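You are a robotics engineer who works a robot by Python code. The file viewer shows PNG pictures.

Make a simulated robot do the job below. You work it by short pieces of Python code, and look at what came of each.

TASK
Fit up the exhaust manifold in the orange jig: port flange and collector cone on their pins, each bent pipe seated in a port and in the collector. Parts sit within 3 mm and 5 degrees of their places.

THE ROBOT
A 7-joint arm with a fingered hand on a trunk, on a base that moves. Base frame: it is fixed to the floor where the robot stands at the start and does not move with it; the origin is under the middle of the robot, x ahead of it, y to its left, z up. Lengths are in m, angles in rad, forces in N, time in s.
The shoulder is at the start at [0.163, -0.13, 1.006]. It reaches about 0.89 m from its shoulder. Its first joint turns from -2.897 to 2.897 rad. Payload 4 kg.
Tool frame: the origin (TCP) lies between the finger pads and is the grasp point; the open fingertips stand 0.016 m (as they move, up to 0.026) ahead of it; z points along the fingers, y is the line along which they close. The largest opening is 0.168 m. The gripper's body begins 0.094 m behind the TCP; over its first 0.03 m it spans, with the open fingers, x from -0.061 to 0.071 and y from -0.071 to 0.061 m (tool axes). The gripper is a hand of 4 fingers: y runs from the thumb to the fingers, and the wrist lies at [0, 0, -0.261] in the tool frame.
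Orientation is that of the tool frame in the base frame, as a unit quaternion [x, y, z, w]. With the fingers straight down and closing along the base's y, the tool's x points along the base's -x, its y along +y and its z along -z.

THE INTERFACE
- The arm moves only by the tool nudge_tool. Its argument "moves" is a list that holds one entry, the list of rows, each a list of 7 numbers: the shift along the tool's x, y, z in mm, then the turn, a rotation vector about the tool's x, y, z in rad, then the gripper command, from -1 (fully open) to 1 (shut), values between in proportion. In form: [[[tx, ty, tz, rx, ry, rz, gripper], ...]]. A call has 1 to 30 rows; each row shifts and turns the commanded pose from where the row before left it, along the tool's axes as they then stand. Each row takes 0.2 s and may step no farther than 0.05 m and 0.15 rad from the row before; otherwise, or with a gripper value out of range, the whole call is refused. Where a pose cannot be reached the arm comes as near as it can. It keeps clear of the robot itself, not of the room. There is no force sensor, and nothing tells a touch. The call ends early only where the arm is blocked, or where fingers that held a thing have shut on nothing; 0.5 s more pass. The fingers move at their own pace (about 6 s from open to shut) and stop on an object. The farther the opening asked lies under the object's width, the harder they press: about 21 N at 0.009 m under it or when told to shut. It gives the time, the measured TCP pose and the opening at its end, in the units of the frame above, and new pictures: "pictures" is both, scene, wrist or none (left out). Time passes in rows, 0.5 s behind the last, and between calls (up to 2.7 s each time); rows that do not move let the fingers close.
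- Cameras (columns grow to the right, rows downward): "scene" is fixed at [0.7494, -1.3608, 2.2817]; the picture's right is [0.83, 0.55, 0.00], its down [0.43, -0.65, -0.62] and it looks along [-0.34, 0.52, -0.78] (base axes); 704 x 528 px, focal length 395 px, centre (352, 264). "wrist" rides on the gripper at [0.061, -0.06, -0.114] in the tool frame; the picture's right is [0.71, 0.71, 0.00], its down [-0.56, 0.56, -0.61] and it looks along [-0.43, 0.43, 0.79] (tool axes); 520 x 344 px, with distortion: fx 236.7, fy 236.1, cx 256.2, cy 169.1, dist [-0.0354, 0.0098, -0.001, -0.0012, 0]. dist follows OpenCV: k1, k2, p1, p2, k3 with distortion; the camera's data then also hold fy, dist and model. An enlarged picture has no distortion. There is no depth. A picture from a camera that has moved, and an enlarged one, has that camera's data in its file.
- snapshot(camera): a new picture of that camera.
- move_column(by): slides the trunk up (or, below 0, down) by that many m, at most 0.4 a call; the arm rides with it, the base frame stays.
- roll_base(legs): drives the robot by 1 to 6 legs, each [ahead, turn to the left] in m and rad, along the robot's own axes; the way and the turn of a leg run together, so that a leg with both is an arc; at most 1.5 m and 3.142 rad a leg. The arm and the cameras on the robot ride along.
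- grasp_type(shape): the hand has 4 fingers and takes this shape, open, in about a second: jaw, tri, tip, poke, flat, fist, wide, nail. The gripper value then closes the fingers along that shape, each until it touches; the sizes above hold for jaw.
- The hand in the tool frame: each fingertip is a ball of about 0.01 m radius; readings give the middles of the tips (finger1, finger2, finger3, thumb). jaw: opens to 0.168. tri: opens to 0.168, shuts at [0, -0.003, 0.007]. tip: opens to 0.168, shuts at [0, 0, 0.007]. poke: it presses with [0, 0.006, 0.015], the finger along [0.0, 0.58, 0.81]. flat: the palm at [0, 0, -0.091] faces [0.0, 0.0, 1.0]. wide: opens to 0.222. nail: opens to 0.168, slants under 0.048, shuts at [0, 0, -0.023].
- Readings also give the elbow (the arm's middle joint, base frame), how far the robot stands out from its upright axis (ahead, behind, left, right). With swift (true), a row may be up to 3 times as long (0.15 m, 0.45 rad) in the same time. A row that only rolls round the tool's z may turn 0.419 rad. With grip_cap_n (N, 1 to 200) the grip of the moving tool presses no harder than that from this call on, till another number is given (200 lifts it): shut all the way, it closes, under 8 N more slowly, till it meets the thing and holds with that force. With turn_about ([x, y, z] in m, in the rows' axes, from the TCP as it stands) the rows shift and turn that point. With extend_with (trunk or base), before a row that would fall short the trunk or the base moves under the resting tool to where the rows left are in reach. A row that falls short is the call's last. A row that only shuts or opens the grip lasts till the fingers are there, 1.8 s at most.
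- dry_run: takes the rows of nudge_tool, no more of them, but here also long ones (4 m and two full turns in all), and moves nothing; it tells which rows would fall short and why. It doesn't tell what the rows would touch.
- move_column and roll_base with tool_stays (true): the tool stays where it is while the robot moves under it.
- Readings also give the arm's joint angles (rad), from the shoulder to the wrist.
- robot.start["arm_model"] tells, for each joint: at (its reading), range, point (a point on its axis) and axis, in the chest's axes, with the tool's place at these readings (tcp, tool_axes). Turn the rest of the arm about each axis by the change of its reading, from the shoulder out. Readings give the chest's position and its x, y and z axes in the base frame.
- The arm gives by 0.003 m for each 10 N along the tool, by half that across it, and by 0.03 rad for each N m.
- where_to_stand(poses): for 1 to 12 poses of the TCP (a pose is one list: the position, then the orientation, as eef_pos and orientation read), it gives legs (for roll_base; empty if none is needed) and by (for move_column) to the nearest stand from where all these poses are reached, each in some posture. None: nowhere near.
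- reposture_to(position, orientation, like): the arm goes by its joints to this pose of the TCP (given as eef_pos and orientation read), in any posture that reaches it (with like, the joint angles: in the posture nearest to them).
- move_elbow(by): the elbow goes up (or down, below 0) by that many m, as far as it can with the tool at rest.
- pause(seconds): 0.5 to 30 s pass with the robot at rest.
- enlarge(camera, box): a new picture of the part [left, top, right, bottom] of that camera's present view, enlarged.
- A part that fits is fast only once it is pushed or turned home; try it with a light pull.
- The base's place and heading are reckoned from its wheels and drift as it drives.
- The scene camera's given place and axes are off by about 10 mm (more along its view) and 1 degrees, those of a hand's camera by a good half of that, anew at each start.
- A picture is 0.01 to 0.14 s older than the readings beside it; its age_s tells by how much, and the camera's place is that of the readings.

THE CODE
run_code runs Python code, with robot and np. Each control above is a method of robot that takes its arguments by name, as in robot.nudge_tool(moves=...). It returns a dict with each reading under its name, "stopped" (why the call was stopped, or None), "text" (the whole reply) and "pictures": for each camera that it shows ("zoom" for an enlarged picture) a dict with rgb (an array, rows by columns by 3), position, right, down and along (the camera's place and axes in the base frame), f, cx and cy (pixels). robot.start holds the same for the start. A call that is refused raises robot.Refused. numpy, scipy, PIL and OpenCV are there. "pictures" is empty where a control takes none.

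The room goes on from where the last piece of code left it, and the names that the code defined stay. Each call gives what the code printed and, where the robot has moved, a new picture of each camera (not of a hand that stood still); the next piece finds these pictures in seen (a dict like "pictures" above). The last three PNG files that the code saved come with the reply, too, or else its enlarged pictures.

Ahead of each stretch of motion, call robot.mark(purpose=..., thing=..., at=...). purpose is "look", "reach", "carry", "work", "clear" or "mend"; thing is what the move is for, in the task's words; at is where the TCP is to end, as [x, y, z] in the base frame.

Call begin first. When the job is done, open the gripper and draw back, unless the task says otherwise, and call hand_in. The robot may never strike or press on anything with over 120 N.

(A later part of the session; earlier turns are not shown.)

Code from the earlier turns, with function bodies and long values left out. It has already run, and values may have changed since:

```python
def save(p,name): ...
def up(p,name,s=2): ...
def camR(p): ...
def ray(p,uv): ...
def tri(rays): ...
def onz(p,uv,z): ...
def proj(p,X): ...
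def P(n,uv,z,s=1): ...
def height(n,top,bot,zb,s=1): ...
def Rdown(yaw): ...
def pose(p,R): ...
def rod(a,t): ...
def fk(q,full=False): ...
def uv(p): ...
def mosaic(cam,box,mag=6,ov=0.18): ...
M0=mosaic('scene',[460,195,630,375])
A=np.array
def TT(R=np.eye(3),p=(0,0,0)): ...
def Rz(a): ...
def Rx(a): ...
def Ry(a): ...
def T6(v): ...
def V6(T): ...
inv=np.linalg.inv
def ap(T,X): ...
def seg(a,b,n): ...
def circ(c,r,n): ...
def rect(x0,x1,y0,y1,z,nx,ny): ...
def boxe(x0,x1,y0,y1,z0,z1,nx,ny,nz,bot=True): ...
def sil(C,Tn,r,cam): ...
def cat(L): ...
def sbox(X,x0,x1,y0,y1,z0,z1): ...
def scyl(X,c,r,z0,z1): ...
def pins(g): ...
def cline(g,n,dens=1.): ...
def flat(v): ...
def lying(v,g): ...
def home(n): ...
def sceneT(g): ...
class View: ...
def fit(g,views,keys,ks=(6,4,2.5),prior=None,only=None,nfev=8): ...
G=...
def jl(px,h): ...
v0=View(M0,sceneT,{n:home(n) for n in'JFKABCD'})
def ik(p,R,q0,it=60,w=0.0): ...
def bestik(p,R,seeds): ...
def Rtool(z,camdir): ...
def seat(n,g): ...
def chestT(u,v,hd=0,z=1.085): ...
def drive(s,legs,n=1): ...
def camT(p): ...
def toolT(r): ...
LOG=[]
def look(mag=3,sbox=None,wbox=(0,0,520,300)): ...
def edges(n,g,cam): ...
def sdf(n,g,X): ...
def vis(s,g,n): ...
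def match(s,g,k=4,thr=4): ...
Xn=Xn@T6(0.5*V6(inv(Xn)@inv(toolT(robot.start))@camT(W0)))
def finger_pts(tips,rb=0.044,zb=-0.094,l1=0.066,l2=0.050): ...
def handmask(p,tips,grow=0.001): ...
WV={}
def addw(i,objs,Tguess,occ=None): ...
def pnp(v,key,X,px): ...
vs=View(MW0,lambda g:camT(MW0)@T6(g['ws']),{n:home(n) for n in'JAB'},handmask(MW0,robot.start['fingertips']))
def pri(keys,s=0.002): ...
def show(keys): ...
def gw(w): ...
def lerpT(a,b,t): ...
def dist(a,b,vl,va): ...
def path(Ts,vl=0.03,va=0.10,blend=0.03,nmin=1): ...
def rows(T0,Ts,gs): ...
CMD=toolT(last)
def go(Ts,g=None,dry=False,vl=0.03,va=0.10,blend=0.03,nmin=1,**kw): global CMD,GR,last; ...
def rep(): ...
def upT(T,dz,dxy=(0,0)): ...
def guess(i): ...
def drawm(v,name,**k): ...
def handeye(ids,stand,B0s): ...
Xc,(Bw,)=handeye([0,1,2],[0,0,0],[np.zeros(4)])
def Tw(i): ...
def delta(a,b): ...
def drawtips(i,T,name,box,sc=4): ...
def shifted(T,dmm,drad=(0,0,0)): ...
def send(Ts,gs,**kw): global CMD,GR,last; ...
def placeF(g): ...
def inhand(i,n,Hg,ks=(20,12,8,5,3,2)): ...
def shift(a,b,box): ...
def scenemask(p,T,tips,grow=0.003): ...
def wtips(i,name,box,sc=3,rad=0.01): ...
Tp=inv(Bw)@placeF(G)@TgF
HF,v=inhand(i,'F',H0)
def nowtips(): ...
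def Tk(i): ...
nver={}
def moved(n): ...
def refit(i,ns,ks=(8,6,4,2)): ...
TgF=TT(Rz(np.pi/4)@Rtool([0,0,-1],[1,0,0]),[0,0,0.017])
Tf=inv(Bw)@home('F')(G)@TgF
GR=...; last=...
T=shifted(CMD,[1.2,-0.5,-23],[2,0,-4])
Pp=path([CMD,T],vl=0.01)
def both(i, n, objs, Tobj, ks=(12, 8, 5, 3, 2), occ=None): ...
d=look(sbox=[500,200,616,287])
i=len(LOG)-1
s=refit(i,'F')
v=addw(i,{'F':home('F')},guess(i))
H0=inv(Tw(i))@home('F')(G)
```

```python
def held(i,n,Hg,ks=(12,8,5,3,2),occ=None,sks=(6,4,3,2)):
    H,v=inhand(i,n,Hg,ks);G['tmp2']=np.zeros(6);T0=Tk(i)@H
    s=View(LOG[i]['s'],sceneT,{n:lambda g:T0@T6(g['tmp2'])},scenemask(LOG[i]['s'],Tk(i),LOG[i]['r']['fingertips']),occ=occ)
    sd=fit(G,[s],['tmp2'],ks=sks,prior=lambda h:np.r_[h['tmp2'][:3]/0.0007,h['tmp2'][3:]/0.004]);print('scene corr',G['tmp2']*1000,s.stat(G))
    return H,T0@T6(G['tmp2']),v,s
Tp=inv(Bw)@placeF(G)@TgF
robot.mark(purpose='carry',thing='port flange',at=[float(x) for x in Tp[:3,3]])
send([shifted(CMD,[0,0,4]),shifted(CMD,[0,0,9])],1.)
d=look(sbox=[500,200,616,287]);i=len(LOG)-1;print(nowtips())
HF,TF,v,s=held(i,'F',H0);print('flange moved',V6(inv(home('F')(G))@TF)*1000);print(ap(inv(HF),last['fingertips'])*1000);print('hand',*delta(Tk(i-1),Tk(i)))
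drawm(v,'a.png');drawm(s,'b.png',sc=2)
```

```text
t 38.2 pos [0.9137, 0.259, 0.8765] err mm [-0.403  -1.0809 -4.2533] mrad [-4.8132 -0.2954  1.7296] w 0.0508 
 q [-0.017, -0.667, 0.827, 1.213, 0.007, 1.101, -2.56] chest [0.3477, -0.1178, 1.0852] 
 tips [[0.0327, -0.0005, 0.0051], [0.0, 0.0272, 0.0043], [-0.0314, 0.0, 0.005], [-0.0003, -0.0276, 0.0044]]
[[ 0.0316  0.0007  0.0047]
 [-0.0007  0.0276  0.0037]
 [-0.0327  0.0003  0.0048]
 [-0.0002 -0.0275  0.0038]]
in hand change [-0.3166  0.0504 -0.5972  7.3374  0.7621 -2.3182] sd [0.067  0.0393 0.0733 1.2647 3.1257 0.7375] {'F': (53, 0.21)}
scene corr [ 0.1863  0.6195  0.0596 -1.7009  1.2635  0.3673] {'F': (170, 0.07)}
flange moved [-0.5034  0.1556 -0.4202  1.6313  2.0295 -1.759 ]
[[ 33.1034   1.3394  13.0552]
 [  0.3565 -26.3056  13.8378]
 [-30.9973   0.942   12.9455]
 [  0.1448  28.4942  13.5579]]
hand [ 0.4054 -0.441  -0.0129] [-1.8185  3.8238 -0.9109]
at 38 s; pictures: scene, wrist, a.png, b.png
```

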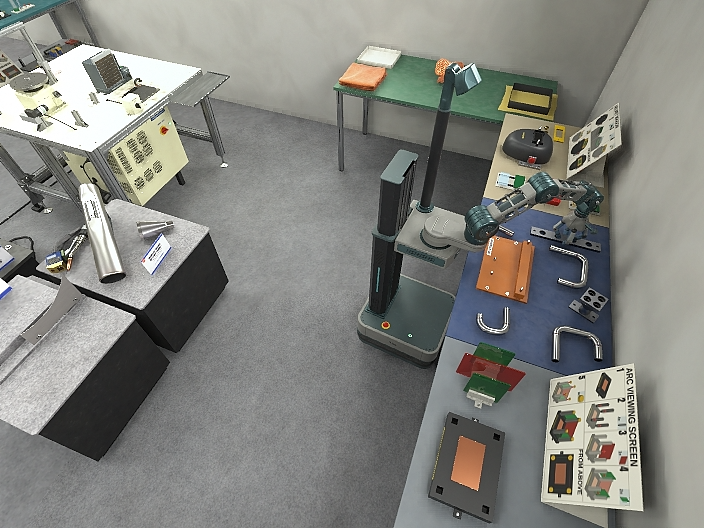

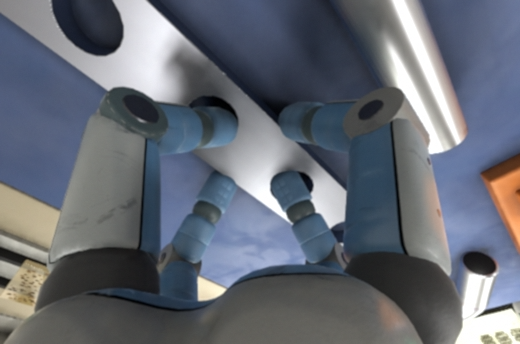

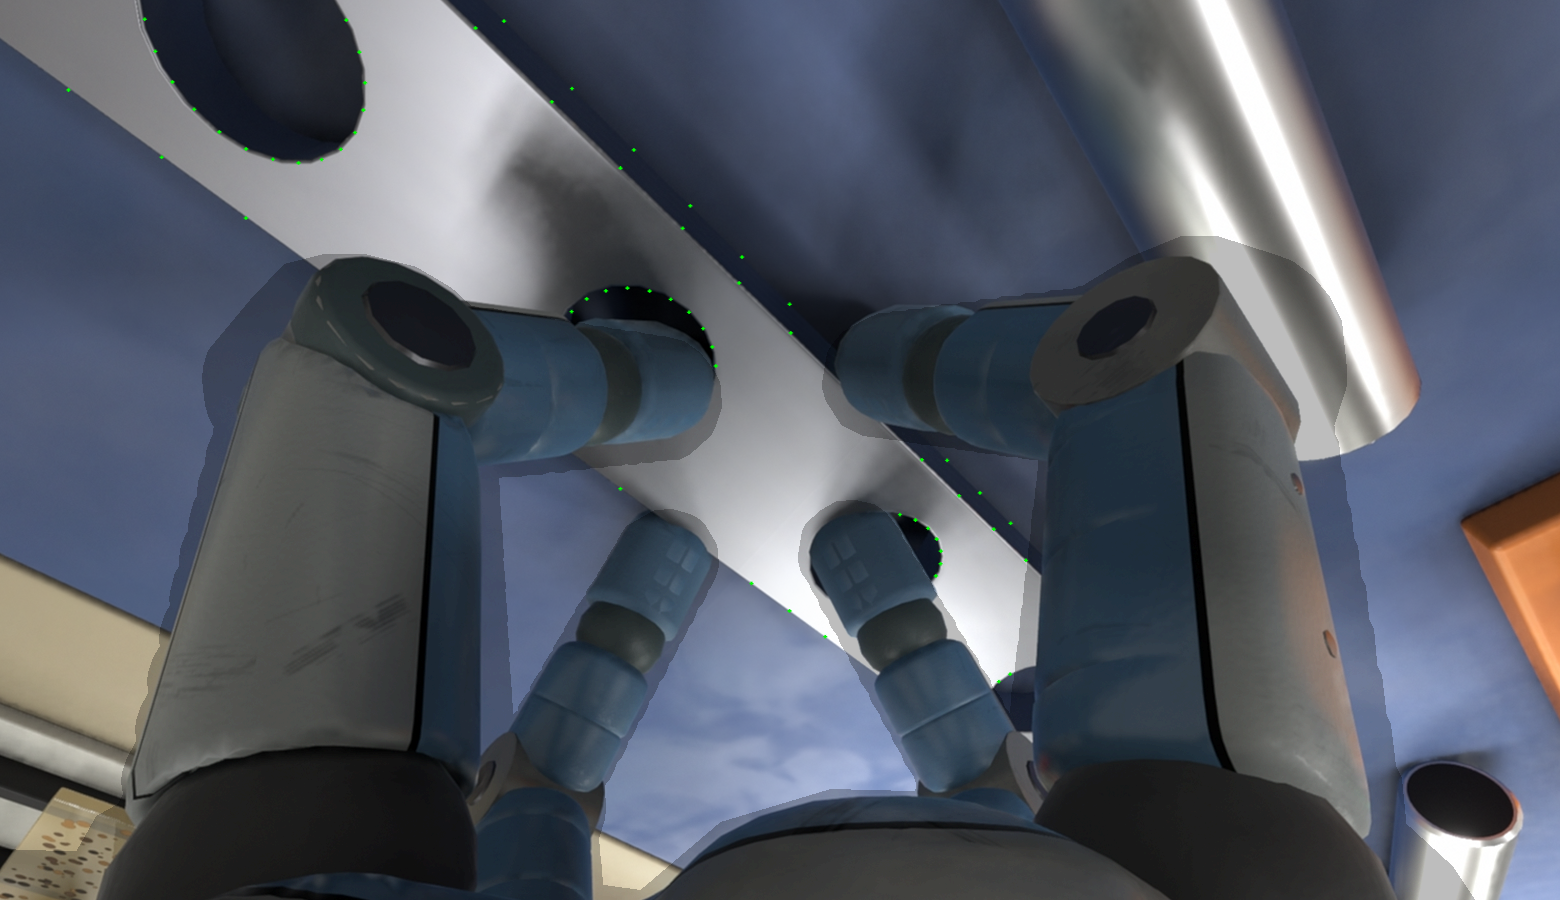

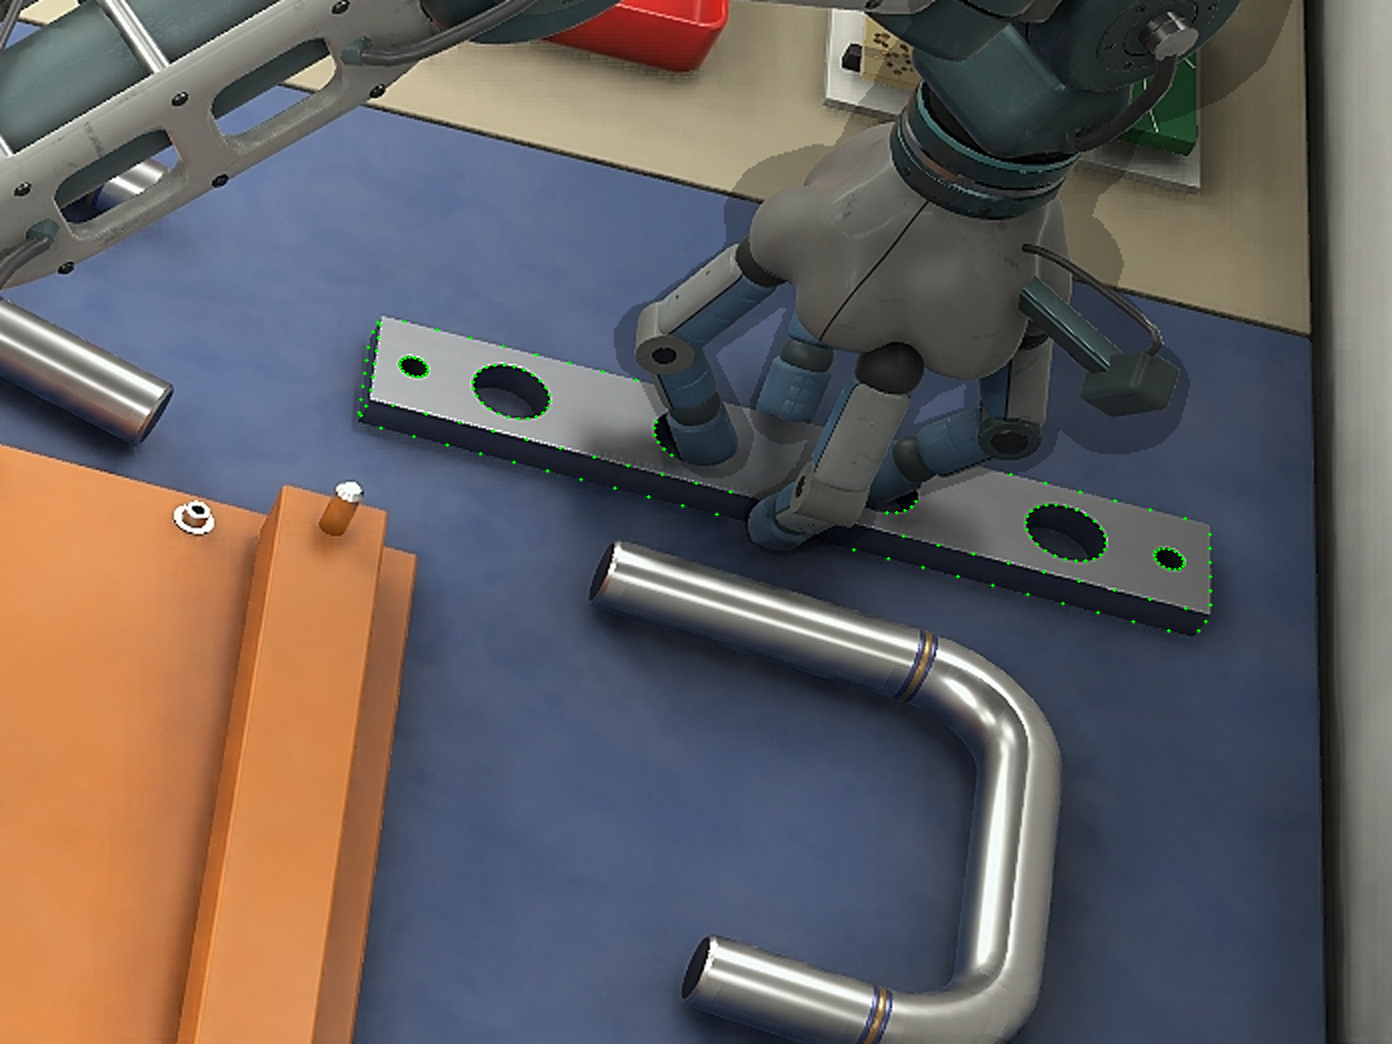

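```python
send([shifted(CMD,[0,0,2.5]),shifted(CMD,[0,0,5])],1.)
d=look(sbox=[500,200,616,287]);i=len(LOG)-1;print(nowtips())
HF,TF,v,s=held(i,'F',H0);print('flange moved',V6(inv(home('F')(G))@TF)*1000);print(ap(inv(HF),last['fingertips'])*1000);print('hand',*delta(Tk(i-1),Tk(i)))
drawm(v,'a.png',sc=0.7);drawm(s,'b.png',sc=1.5)
```

```text
STOPPED t: 39.2
eef_pos: [0.9138, 0.2595, 0.8867]
orientation: [0.777, -0.629, 0.0, -0.001]
width: 0.0435
shape: jaw
fingertips: [[0.0253, -0.0001, 0.0039], [0.0003, 0.0182, 0.0018], [-0.0252, -0.0009, 0.0036], [-0.0003, -0.0222, 0.0033]]
joint angles: [-0.019, -0.661, 0.813, 1.203, 0.005, 1.122, -2.56]
elbow: [0.7214, 0.0664, 1.2385]
joints allow a turn about the tool's z of: [5.76, -0.349]
trunk travel left (down, up): [-0.569, 0.021]
robot x, y, heading: [0.3468, -0.119, 0.116]
stands out: [0.696, 0.258, 0.389, 0.267]
chest position: [0.3455, -0.1182, 1.0852]
chest axes: [[0.9935, 0.1134, 0.0001], [-0.1134, 0.9935, 0.0], [-0.0001, 0.0, 1.0]]
stopped in row 2: the held thing left the tool; the commanded pose is now the measured one
[[ 0.0251  0.      0.0037]
 [ 0.0001  0.0162  0.0007]
 [-0.025  -0.0004  0.0037]
 [ 0.0004 -0.0236  0.0007]]
in hand change [ -0.2202  -1.0525 -11.6993  -2.8247  -6.909    1.2732] sd [0.1129 0.0356 0.0878 1.7498 6.501  0.7084] {'F': (47, 0.25)}
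scene corr [ 0.5159  0.9654  0.3272  4.5389  5.4539 -0.8784] {'F': (190, 0.07)}
flange moved [-0.4131  0.1234 -0.3686  0.8672 -0.1794 -0.9632]
[[ 25.792    1.7901  25.1485]
 [  0.7059 -16.3936  27.233 ]
 [-24.7014   2.8508  25.6766]
 [  0.3109  24.0184  26.0131]]
hand [ 0.5956  0.4318 10.8899] [ 1.9189 -2.8123 -1.5587]
at 46 s; pictures: scene, wrist, a.png, b.png
```

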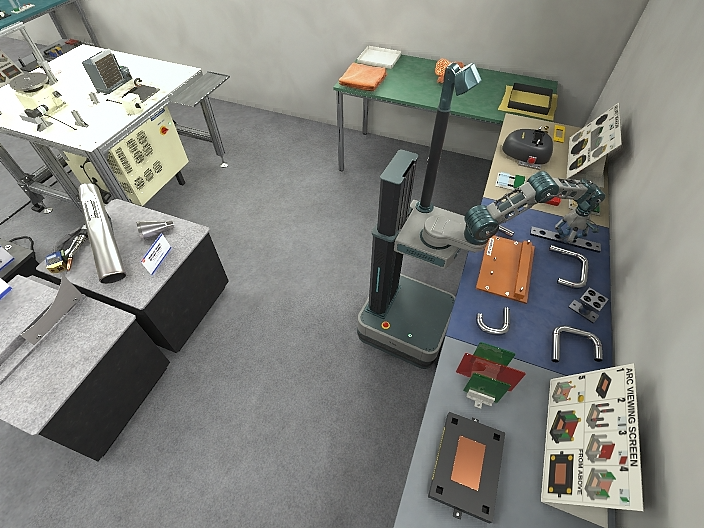

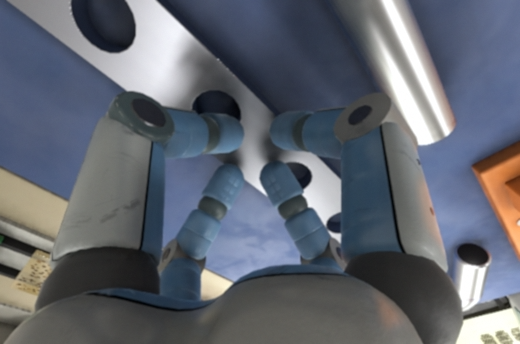

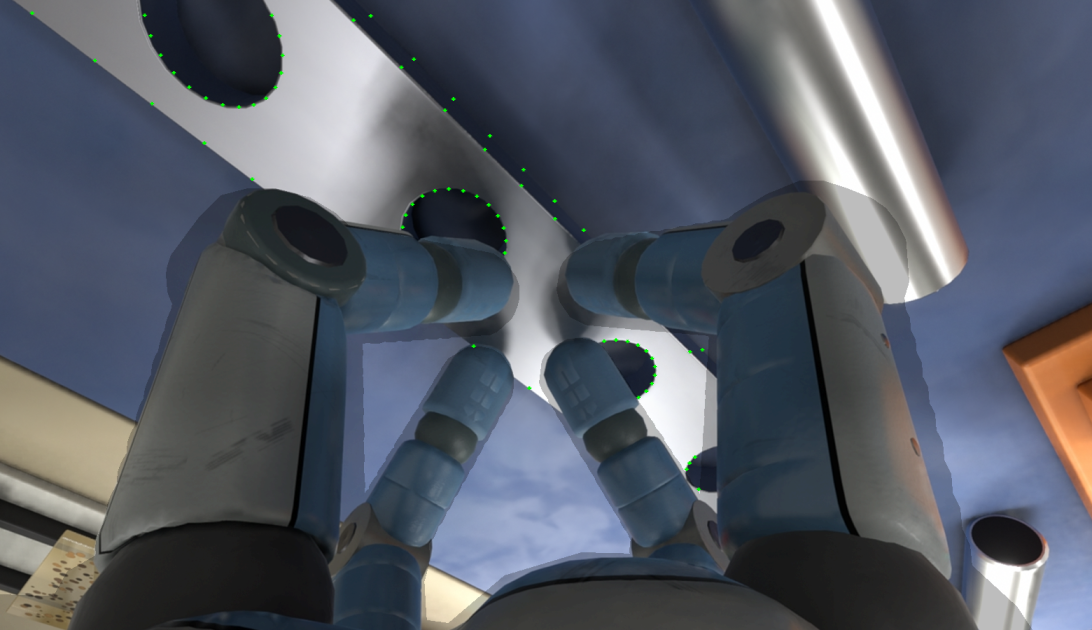

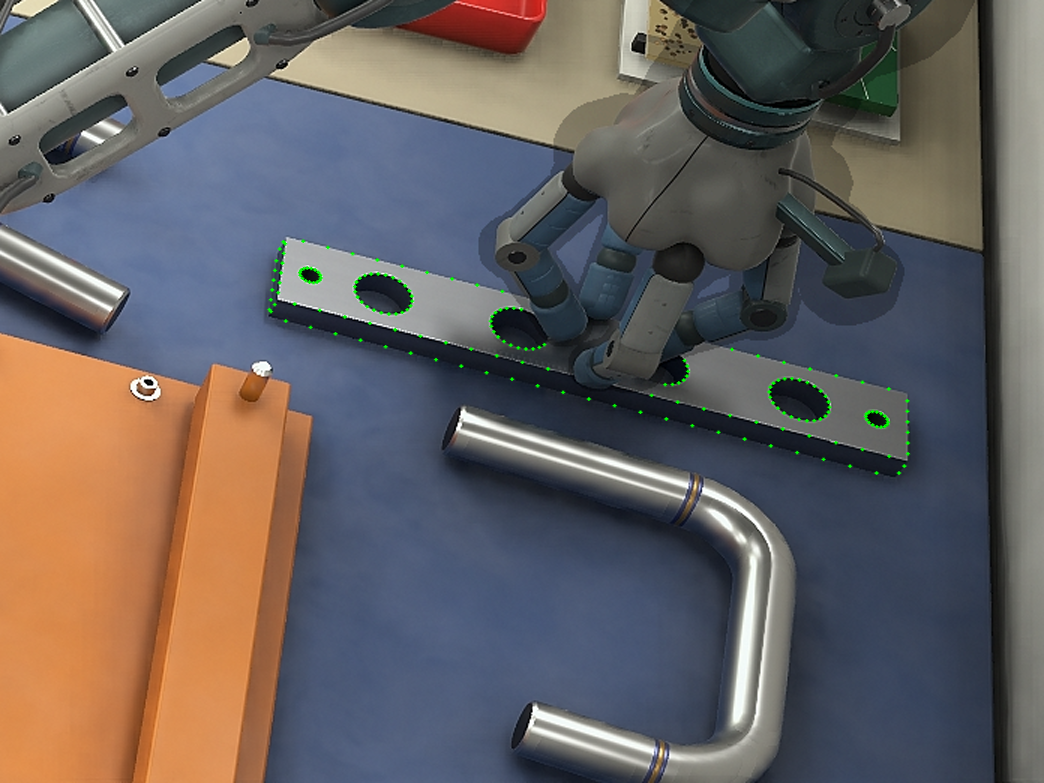

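```python
def score(v,g,only=None):
    v.match(g,2);return sum(float((np.exp(-0.5*(v.res(g,n)/0.6)**2)*v.m[n][3]).sum()) for n in v.objs if only is None or n in only)
def multi(views,key,sig,n=12,ks=(4,2.5),seed=0,prior=None):
    rs=np.random.RandomState(seed);best=None
    for j in range(n):
        g=dict(G);g[key]=G[key]+(rs.randn(len(sig))*sig if j else 0);fit(g,views,[key],ks=ks,nfev=5,prior=prior);sc=sum(score(v,g) for v in views)
        if best is None or sc>best[0]: best=(sc,g[key])
    print(key,'score',round(best[0],1),'change',(best[1]-G[key])*1000);G[key]=best[1]
sA=View(M0,sceneT,{'A':home('A')});wA=[View(LOG[j]['w'],WV[j].camT,{'A':home('A')},WV[j].mask) for j in(9,10)]
multi([sA],'TA',A([.002,.002,.02]),20);fit(G,[sA],['TA'],ks=(2,));print(sA.stat(G))
sB=View(LOG[i]['s'],sceneT,{'B':home('B')});multi([sB],'TB',A([.003,.003,.02]),20);fit(G,[sB],['TB'],ks=(2,));print(sB.stat(G))
LOG[i]['r']['fingertips']=nowtips().tolist();s=refit(i,'F')
sA.draw(G,'a.png',(160,70,360,270),4);sB.draw(G,'b.png',(270,250,560,522),3)
Ji=inv(flat(G['TJ']))
for n in'ABCD': print(n,ap(Ji@home(n)(G),[[0,0,0],[0,0,G['L'+n]],[-G['sp'+n]/2,0,G['L'+n]+G['R']],[-G['sp'+n],0,G['L'+n]],[-G['sp'+n],0,G['dl']]])[:,:2].round(4).tolist())
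print('F',ap(Ji@home('F')(G),[[0,-.158,0],[0,0,0],[0,.158,0]]),'K',ap(Ji@home('K')(G),[[0,0,0]]),'J1',ap(Ji@Bw,A(last['chest position'])+0.06*A(last['chest axes'][0])))
z=robot.enlarge(camera='wrist',box=[180,100,340,230])['pictures']['zoom'];up(z,'c.png')
```

```text
TA score 108.9 change [ 0.3118  4.5899 -7.3855]
{'A': (134, 0.11)}
TB score 108.2 change [-0.5821  5.5231 -0.1507]
{'B': (151, 0.17)}
{'F': array([-0.0119,  0.0044, -0.0325])} {'F': (192, 0.07)}
A [[-0.0659, 0.2037], [-0.1396, 0.229], [-0.1608, 0.2966], [-0.1025, 0.337], [-0.0819, 0.33]]
B [[0.1067, 0.1828], [0.2216, 0.1765], [0.2584, 0.0818], [0.2114, -0.0083], [0.1526, -0.0051]]
C [[-0.0384, -0.2376], [-0.0287, -0.3147], [-0.0761, -0.363], [-0.134, -0.3279], [-0.1367, -0.3065]]
D [[0.166, -0.4036], [0.1609, -0.2889], [0.2366, -0.2435], [0.3159, -0.282], [0.3185, -0.3407]]
F [[0.013  0.2705 0.    ]
 [0.171  0.2714 0.    ]
 [0.329  0.2723 0.    ]] K [[ 0.2655 -0.1225  0.    ]] J1 [-0.4029  0.0129  0.2275]
at 49 s; pictures: scene, wrist, a.png, b.png, c.png
```

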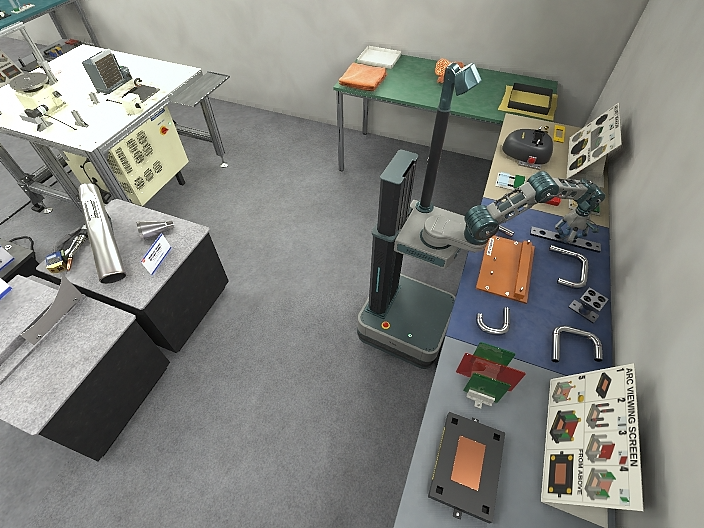

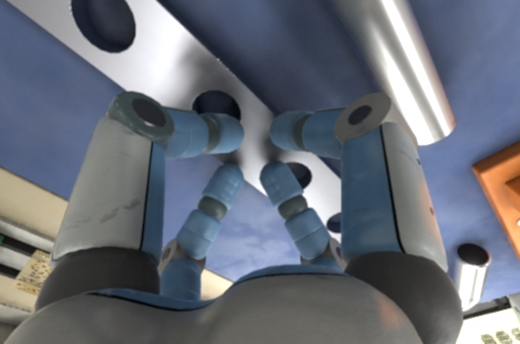

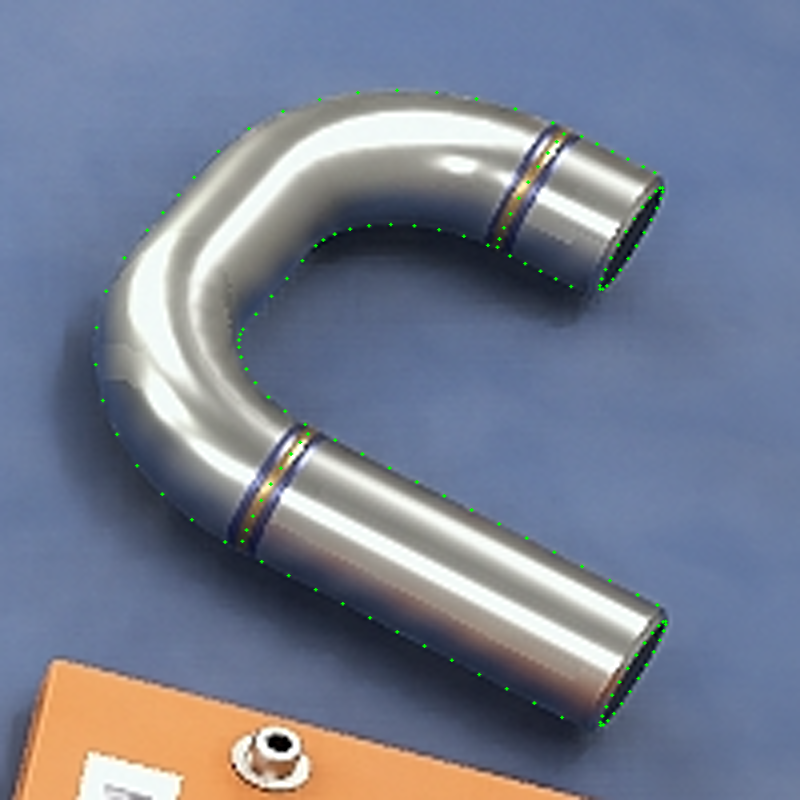

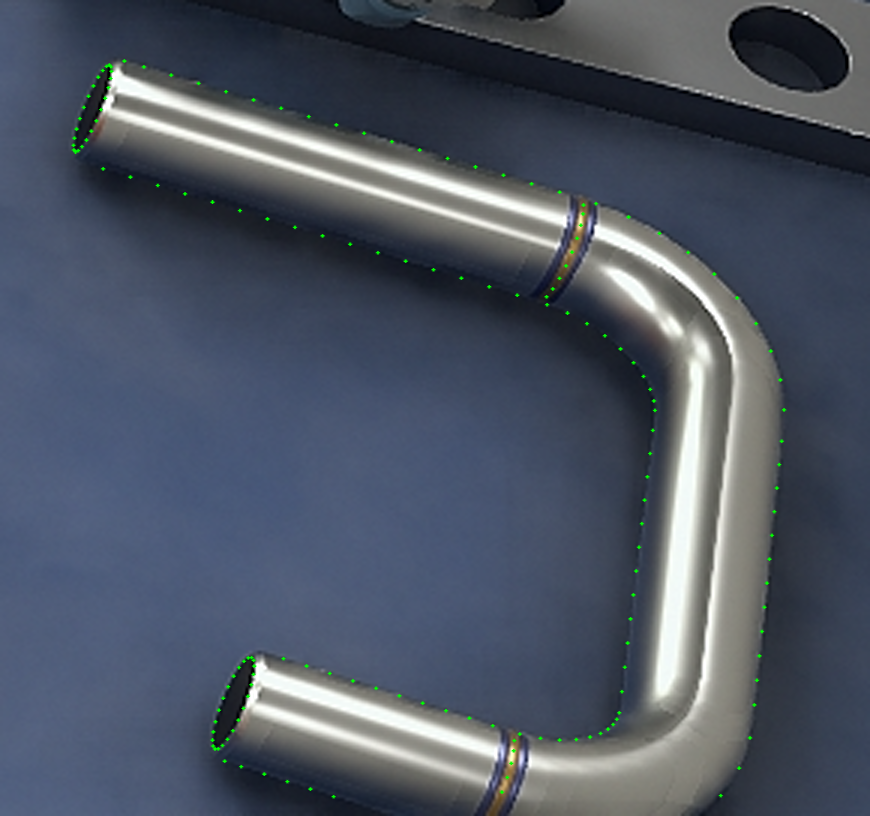

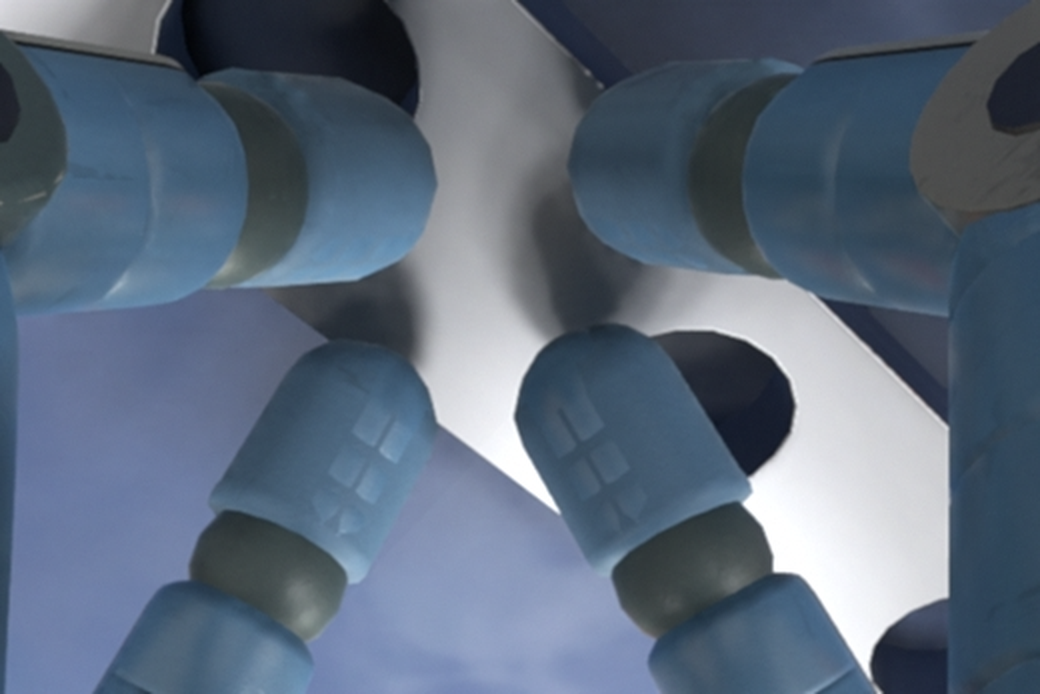

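```python
TgE=TT(Rz(np.pi/4)@Rtool([0,0,-1],[1,0,0]),[0,-0.138,0.017])
Tf=inv(Bw)@home('F')(G)@TgE
robot.mark(purpose='mend',thing='port flange',at=[float(x) for x in Tf[:3,3]])
if go([upT(CMD,0.022),upT(Tf,0.03),upT(Tf,0.019)],g=gw(.057),vl=0.03,blend=0.02,grip_cap_n=200):
    d=look(sbox=[480,200,596,287]);i=len(LOG)-1
    v=addw(i,{n:home(n) for n in'FJA'},guess(i));fit(G,[v],[f'w{i}'],ks=(12,8,5,3,2));print(v.stat(G))
    print('to grasp',*delta(Tw(i),home('F')(G)@TgE),*delta(Tk(i),home('F')(G)@TgE))
    drawm(v,'a.png');drawtips(i,Tw(i),'b.png',(140,0,540,320),3)
```

```text
t 51.5 pos [0.7797, 0.2329, 0.893] err mm [ 1.64    1.7134 -0.7533] mrad [ 1.5581 -1.2549 -4.9432] w 0.0575 
 q [0.099, -1.016, 0.471, 1.763, 0.005, 0.906, -2.327] chest [0.3456, -0.118, 1.0851] 
 tips [[0.038, 0.0001, 0.0076], [0.0002, 0.0384, 0.0056], [-0.0379, 0.0004, 0.0057], [0.0006, -0.0383, 0.0069]]
{'F': (62, 0.67), 'J': (38, 0.22), 'A': (20, 0.83)}
to grasp [ -0.9987  -1.7972 -17.3035] [-5.4753  4.3998  4.2969] [ -0.6482  -2.5226 -17.2117] [-0.0083  3.0328  2.0085]
at 52 s; pictures: scene, wrist, a.png, b.png
```

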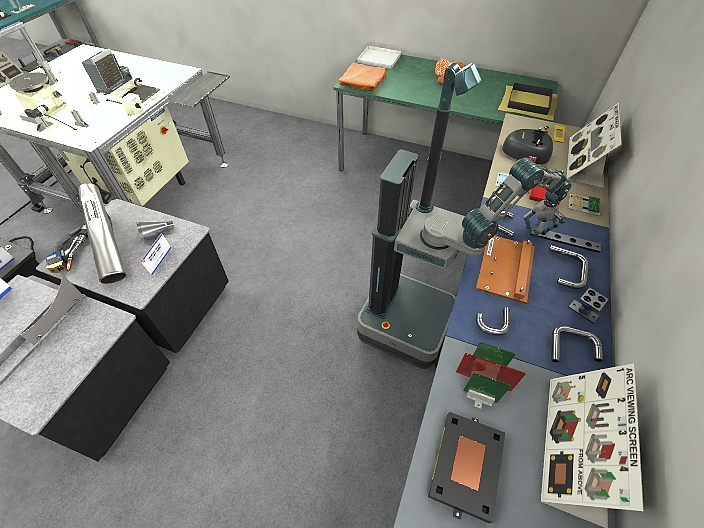

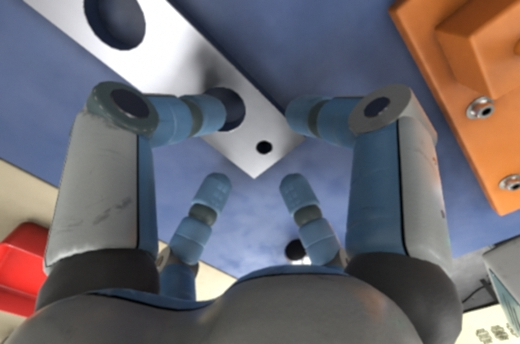

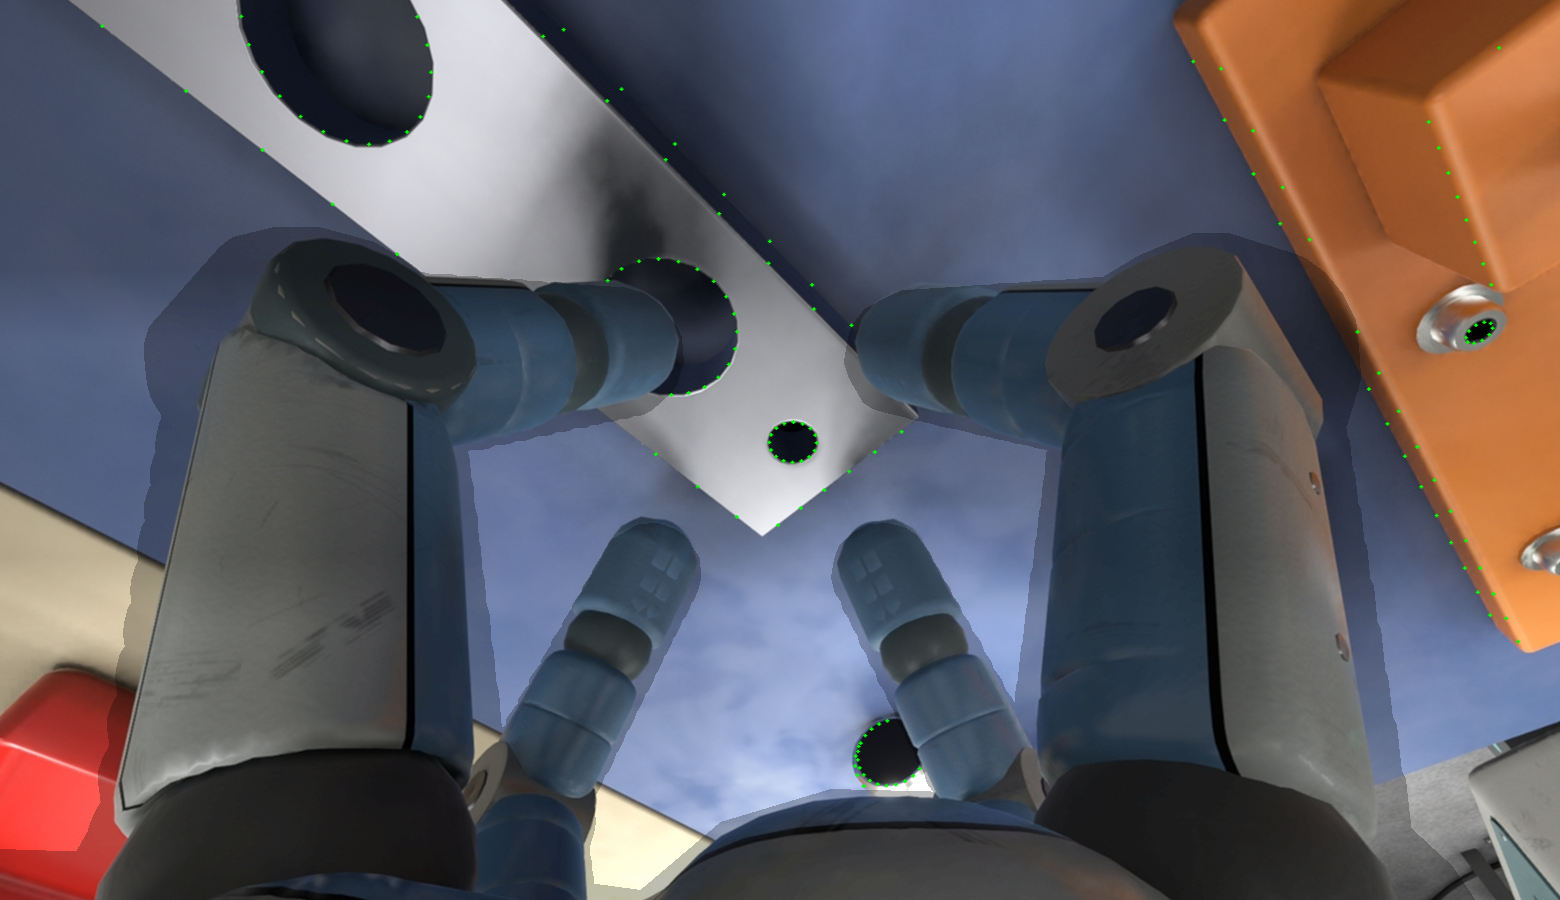

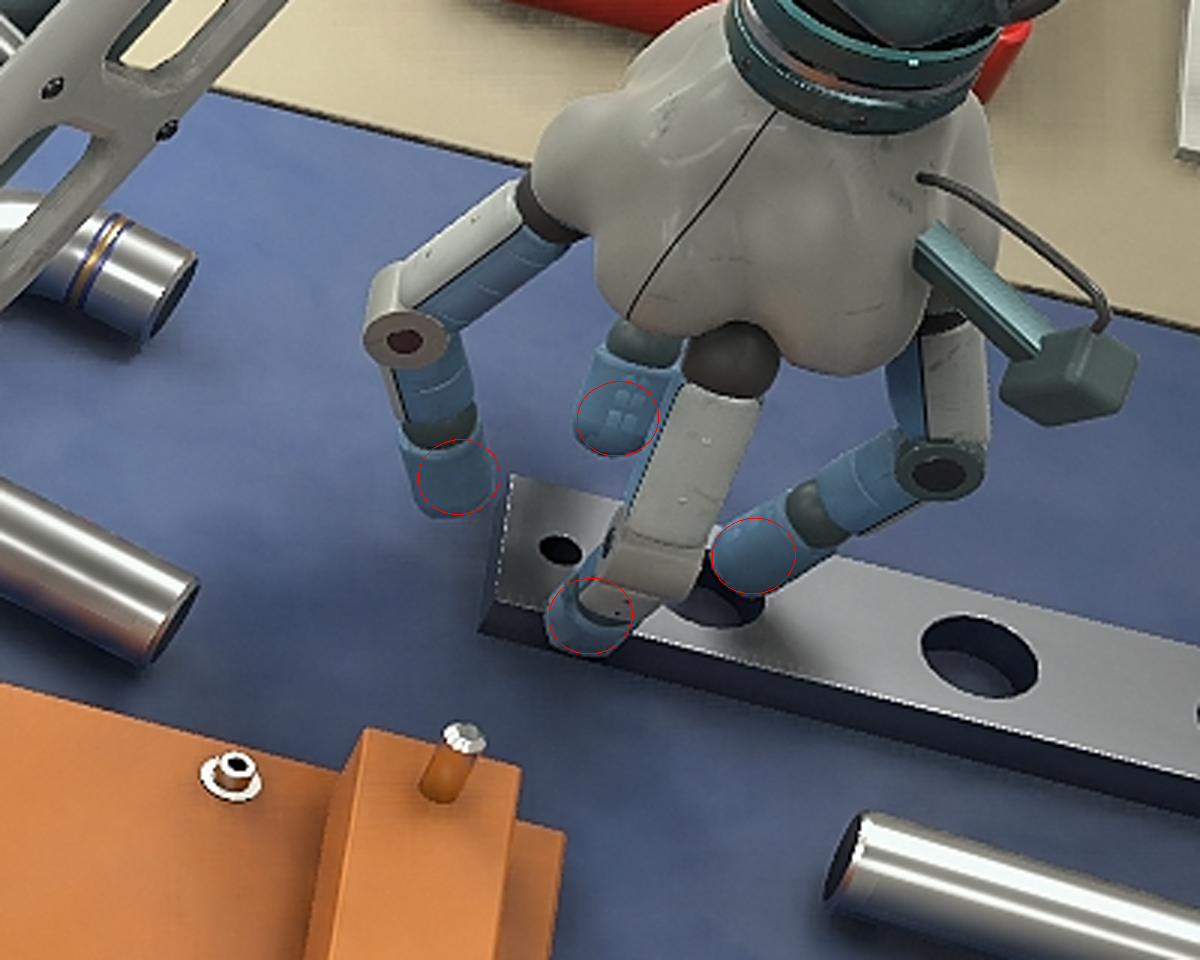

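```python
T=shifted(CMD,[-0.6,-1.8,-20.3],[-2,3,3]);Pp=path([CMD,T],vl=0.01)
send(Pp+[T],[GR]*(len(Pp)-2)+[gw(.053)]*2+[1.])
d=look(sbox=[490,200,606,287]);i=len(LOG)-1
s=refit(i,'F')
v=addw(i,{n:home(n) for n in'FJA'},guess(i));fit(G,[v],[f'w{i}'],ks=(12,8,5,3,2));print(v.stat(G))
print('to grasp',*delta(Tw(i),home('F')(G)@TgE),*delta(Tk(i),home('F')(G)@TgE))
H0,_=inhand(i,'F',inv(Tw(i))@home('F')(G),ks=(3,2));print(ap(inv(H0),last['fingertips'])*1000)
CMDe=CMD.copy();TF0=home('F')(G)
def Fpose(h,yaw=0,drag=0): return TF0@TT(p=[0,.158,0])@TT(Rz(yaw))@TT(p=[0,-drag,0])@TT(Rx(-np.arcsin(h/0.296)))@TT(p=[0,-.158,0])
def Fcmd(*a): return inv(Bw)@Fpose(*a)@inv(TF0)@Bw@CMDe
go([Fcmd(0.014)],vl=0.007)
d=look(sbox=[490,200,606,287]);i=len(LOG)-1;print(nowtips())
HF,TF,v,s=held(i,'F',H0);print('flange moved',V6(inv(home('F')(G))@TF)*1000);print(ap(inv(HF),last['fingertips'])*1000);print('hand',*delta(Tk(i-1),Tk(i)))
drawm(v,'a.png',sc=0.7);drawm(s,'b.png',sc=1.5)
```

```text
t 54.3 pos [0.7807, 0.2324, 0.8766] err mm [3.24   3.0134 3.1467] mrad [ 2.6128 -8.6208 -3.8697] w 0.0399 
 q [0.105, -1.019, 0.503, 1.78, 0.005, 0.855, -2.334] chest [0.3458, -0.1182, 1.0851] 
 tips [[0.0315, 0.0, 0.0056], [0.0003, 0.0283, 0.005], [-0.0312, -0.0001, 0.0065], [0.0004, -0.0224, 0.0062]]
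{'F': array([-0.0424, -0.0534,  0.6404])} {'F': (178, 0.07)}
{'F': (46, 0.53), 'J': (39, 0.26), 'A': (14, 0.44)}
to grasp [-1.9567 -0.1869 -0.5802] [-11.3516   5.4725  -0.2063] [-1.9807 -0.9925 -0.0548] [-1.3781  6.1334 -0.5688]
in hand change [-0.1048 -0.0289 -0.2471 -0.5668 11.6333 -1.99  ] sd [0.1489 0.0407 0.1947 1.9183 3.4141 1.3788] {'F': (50, 0.34)}
[[  31.9198 -135.9125   12.2096]
 [   0.7826 -164.2862   12.5188]
 [ -30.7786 -135.9452   11.2014]
 [   0.7705 -113.5779   11.7427]]
t 55.7 pos [0.7784, 0.2295, 0.8857] err mm [-0.11   -0.1162 -1.7792] mrad [ 0.5743 -9.2371 -2.307 ] w 0.0399 
 q [0.096, -0.977, 0.508, 1.737, -0.047, 0.929, -2.323] chest [0.3469, -0.1175, 1.0854] 
 tips [[0.0315, 0.0, 0.0056], [0.0003, 0.0283, 0.005], [-0.0312, -0.0001, 0.0065], [0.0002, -0.0229, 0.0056]]
[[ 0.0325 -0.0008  0.0055]
 [ 0.0005  0.0281  0.0049]
 [-0.0311 -0.0005  0.0054]
 [ 0.0006 -0.0232  0.0043]]
in hand change [-0.632  -0.4139  2.8048 26.1946  9.2153  3.0686] sd [0.2006 0.0369 0.3049 2.4124 4.1613 1.4427] {'F': (55, 0.84)}
scene corr [-0.0293  1.1717  0.5862 -2.9129 -3.3394 -1.4406] {'F': (177, 0.08)}
flange moved [  0.1666  -1.5164   4.5408 -27.5647   3.2077  -0.5033]
[[  32.0319 -135.3009   13.2494]
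 [   0.8029 -163.5649   14.0131]
 [ -30.6544 -135.1753   11.6622]
 [   0.7535 -112.3838   12.4985]]
hand [-1.1809 -1.7551  8.7545] [-14.8777  46.6643  -0.2654]
at 56 s; pictures: scene, wrist, a.png, b.png
```

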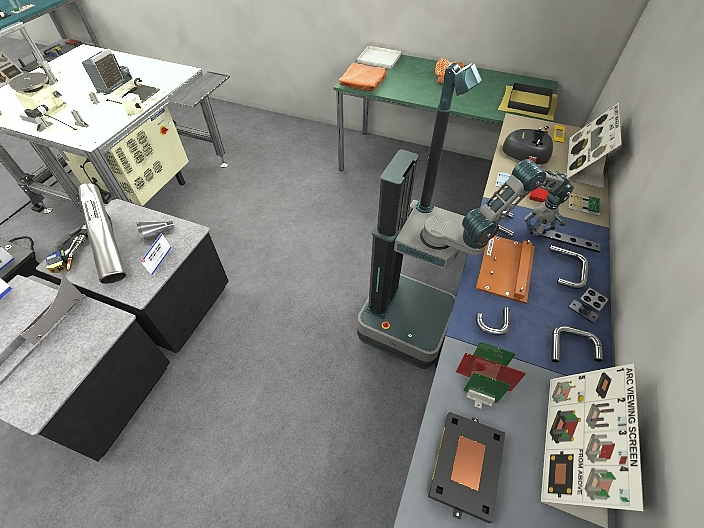

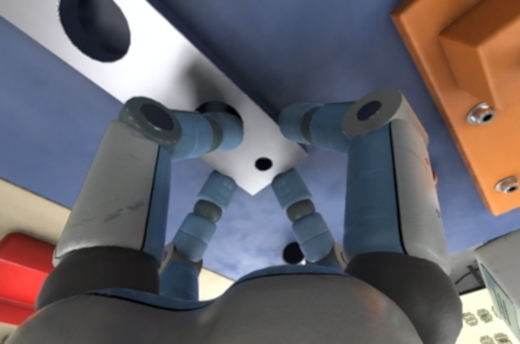

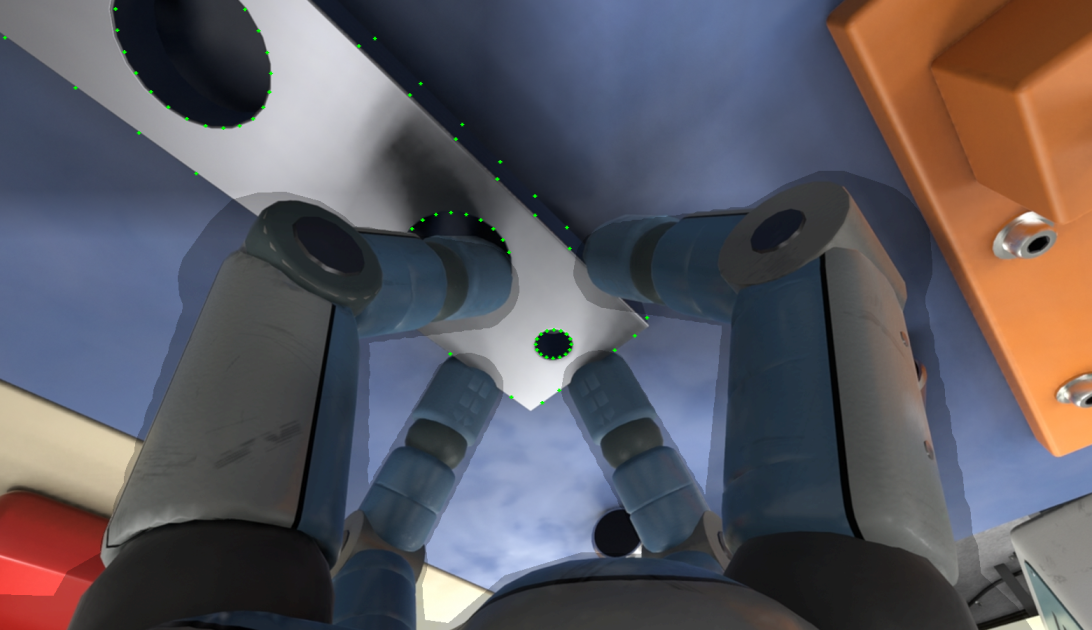

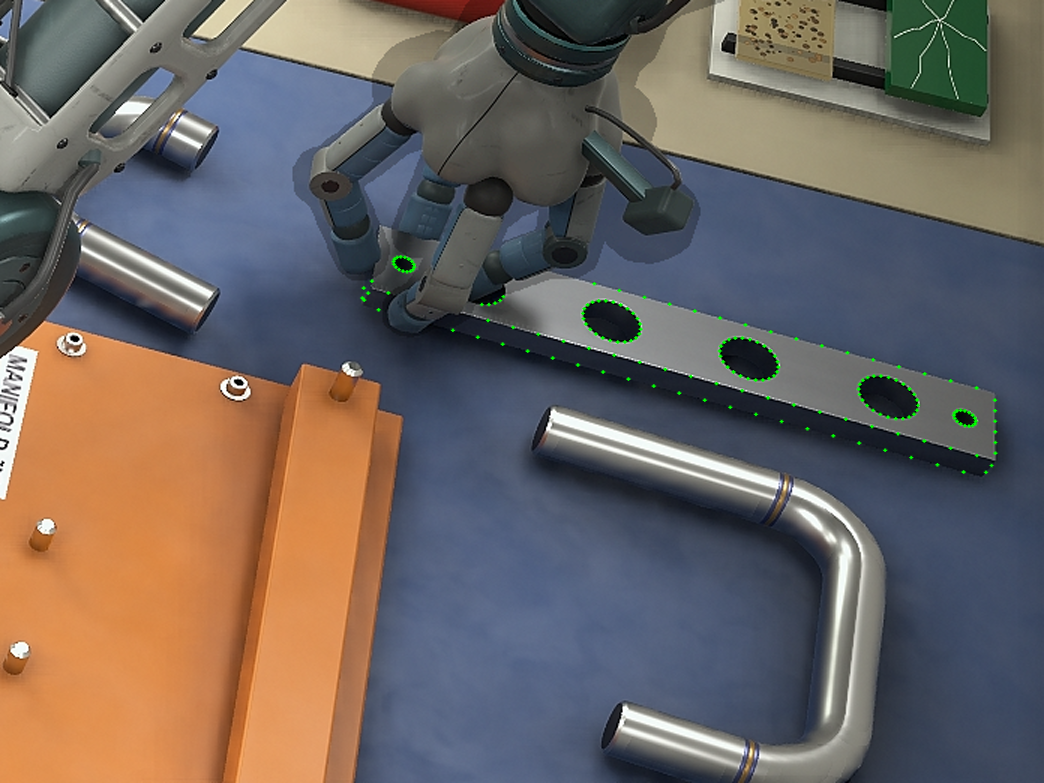

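```python
Sp=ap(inv(TF0)@home('A')(G),[-G['spA'],0,G['dl']+0.006])-[0,.158,0];yaw=np.arctan2(Sp[0],-Sp[1]);drag=np.hypot(*Sp[:2])-0.226;print(yaw,drag)
def Fc(h,y,dr,sag=0.0055): return upT(Fcmd(h,y,dr),sag)
Pp=[Fc(.018,.15*yaw,.003),Fc(.032,.5*yaw,.012),Fc(.040,.85*yaw,.04),Fc(.043,yaw,.082),Fc(.043,yaw,.126),Fc(.043,yaw,.165),Fc(.042,yaw,drag-.008),Fc(.039,yaw,drag),Fc(.0365,yaw,drag,0.003)]
print(A(rows(CMD,Pp,1)).round(2));print(robot.dry_run(moves=[rows(CMD,Pp,1)])['text'])
robot.mark(purpose='mend',thing='port flange',at=[float(x) for x in Pp[-1][:3,3]])
send(Pp,1.)
d=look(sbox=[465,190,581,277]);i=len(LOG)-1;print(nowtips())
HF,TF,v,s=held(i,'F',H0);print('flange vs plan',V6(inv(Fpose(.0365,yaw,drag))@TF)*1000);print(ap(inv(HF),last['fingertips'])*1000)
print('support in flange frame',ap(inv(TF)@home('A')(G),[-G['spA'],0.014,G['dl']+0.006])*1000)
drawm(v,'a.png',sc=0.7);drawm(s,'b.png',sc=2)
```

```text
-0.1482733434972187 0.194759976093391
[[ -6.63   2.99  -9.37  -0.01  -0.     0.02   1.  ]
 [-15.85   7.58 -13.54  -0.05  -0.     0.05   1.  ]
 [-17.28  26.91  -5.02  -0.03  -0.01   0.05   1.  ]
 [ -8.41  41.35   2.76  -0.01  -0.     0.02   1.  ]
 [ -0.11  43.51   6.54   0.     0.    -0.     1.  ]
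 [ -0.1   38.57   5.8    0.     0.    -0.     1.  ]
 [ -0.06  21.57   4.25   0.     0.     0.     1.  ]
 [ -0.02   8.05   4.2    0.01   0.     0.     1.  ]
 [ -0.01  -0.22   5.01   0.01   0.     0.     1.  ]]
every row is in reach
fingertips at the last pose, as now bent (base frame): [[0.583, 0.228, 0.907], [0.553, 0.258, 0.911], [0.578, 0.291, 0.907], [0.603, 0.262, 0.905]]
t 57.9 pos [0.5825, 0.261, 0.9131] err mm [1.5795 0.8678 0.1533] mrad [-1.4504  1.9015  4.3024] w 0.0398 
 q [-0.094, -1.185, 0.264, 2.007, -0.197, 0.894, -1.67] chest [0.3466, -0.1175, 1.0855] 
 tips [[0.0315, 0.0, 0.0056], [0.0003, 0.0283, 0.005], [-0.0312, -0.0001, 0.0065], [-0.0003, -0.0225, 0.0063]]
[[ 0.0322 -0.0006  0.006 ]
 [ 0.0002  0.0275  0.0055]
 [-0.031   0.      0.006 ]
 [-0.0003 -0.0231  0.0061]]
in hand change [-0.261  -0.4901  2.5612 22.7214 15.5737  0.6196] sd [0.1437 0.0374 0.2182 1.9516 3.8623 1.1989] {'F': (56, 0.5)}
scene corr [  0.4459  -0.3049  -1.5929 -10.8221  -8.3595  -0.0356] {'F': (164, 0.09)}
flange vs plan [-1.1276 -2.3577  0.018  -0.3387  6.0277  5.9715]
[[  31.9188 -135.1824   13.222 ]
 [   0.758  -163.528    13.6905]
 [ -30.7563 -135.2103   11.2382]
 [   0.1001 -112.7531   11.6492]]
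support in flange frame [  0.7259 -67.3757  -0.1172]
at 58 s; pictures: scene, wrist, a.png, b.png
```

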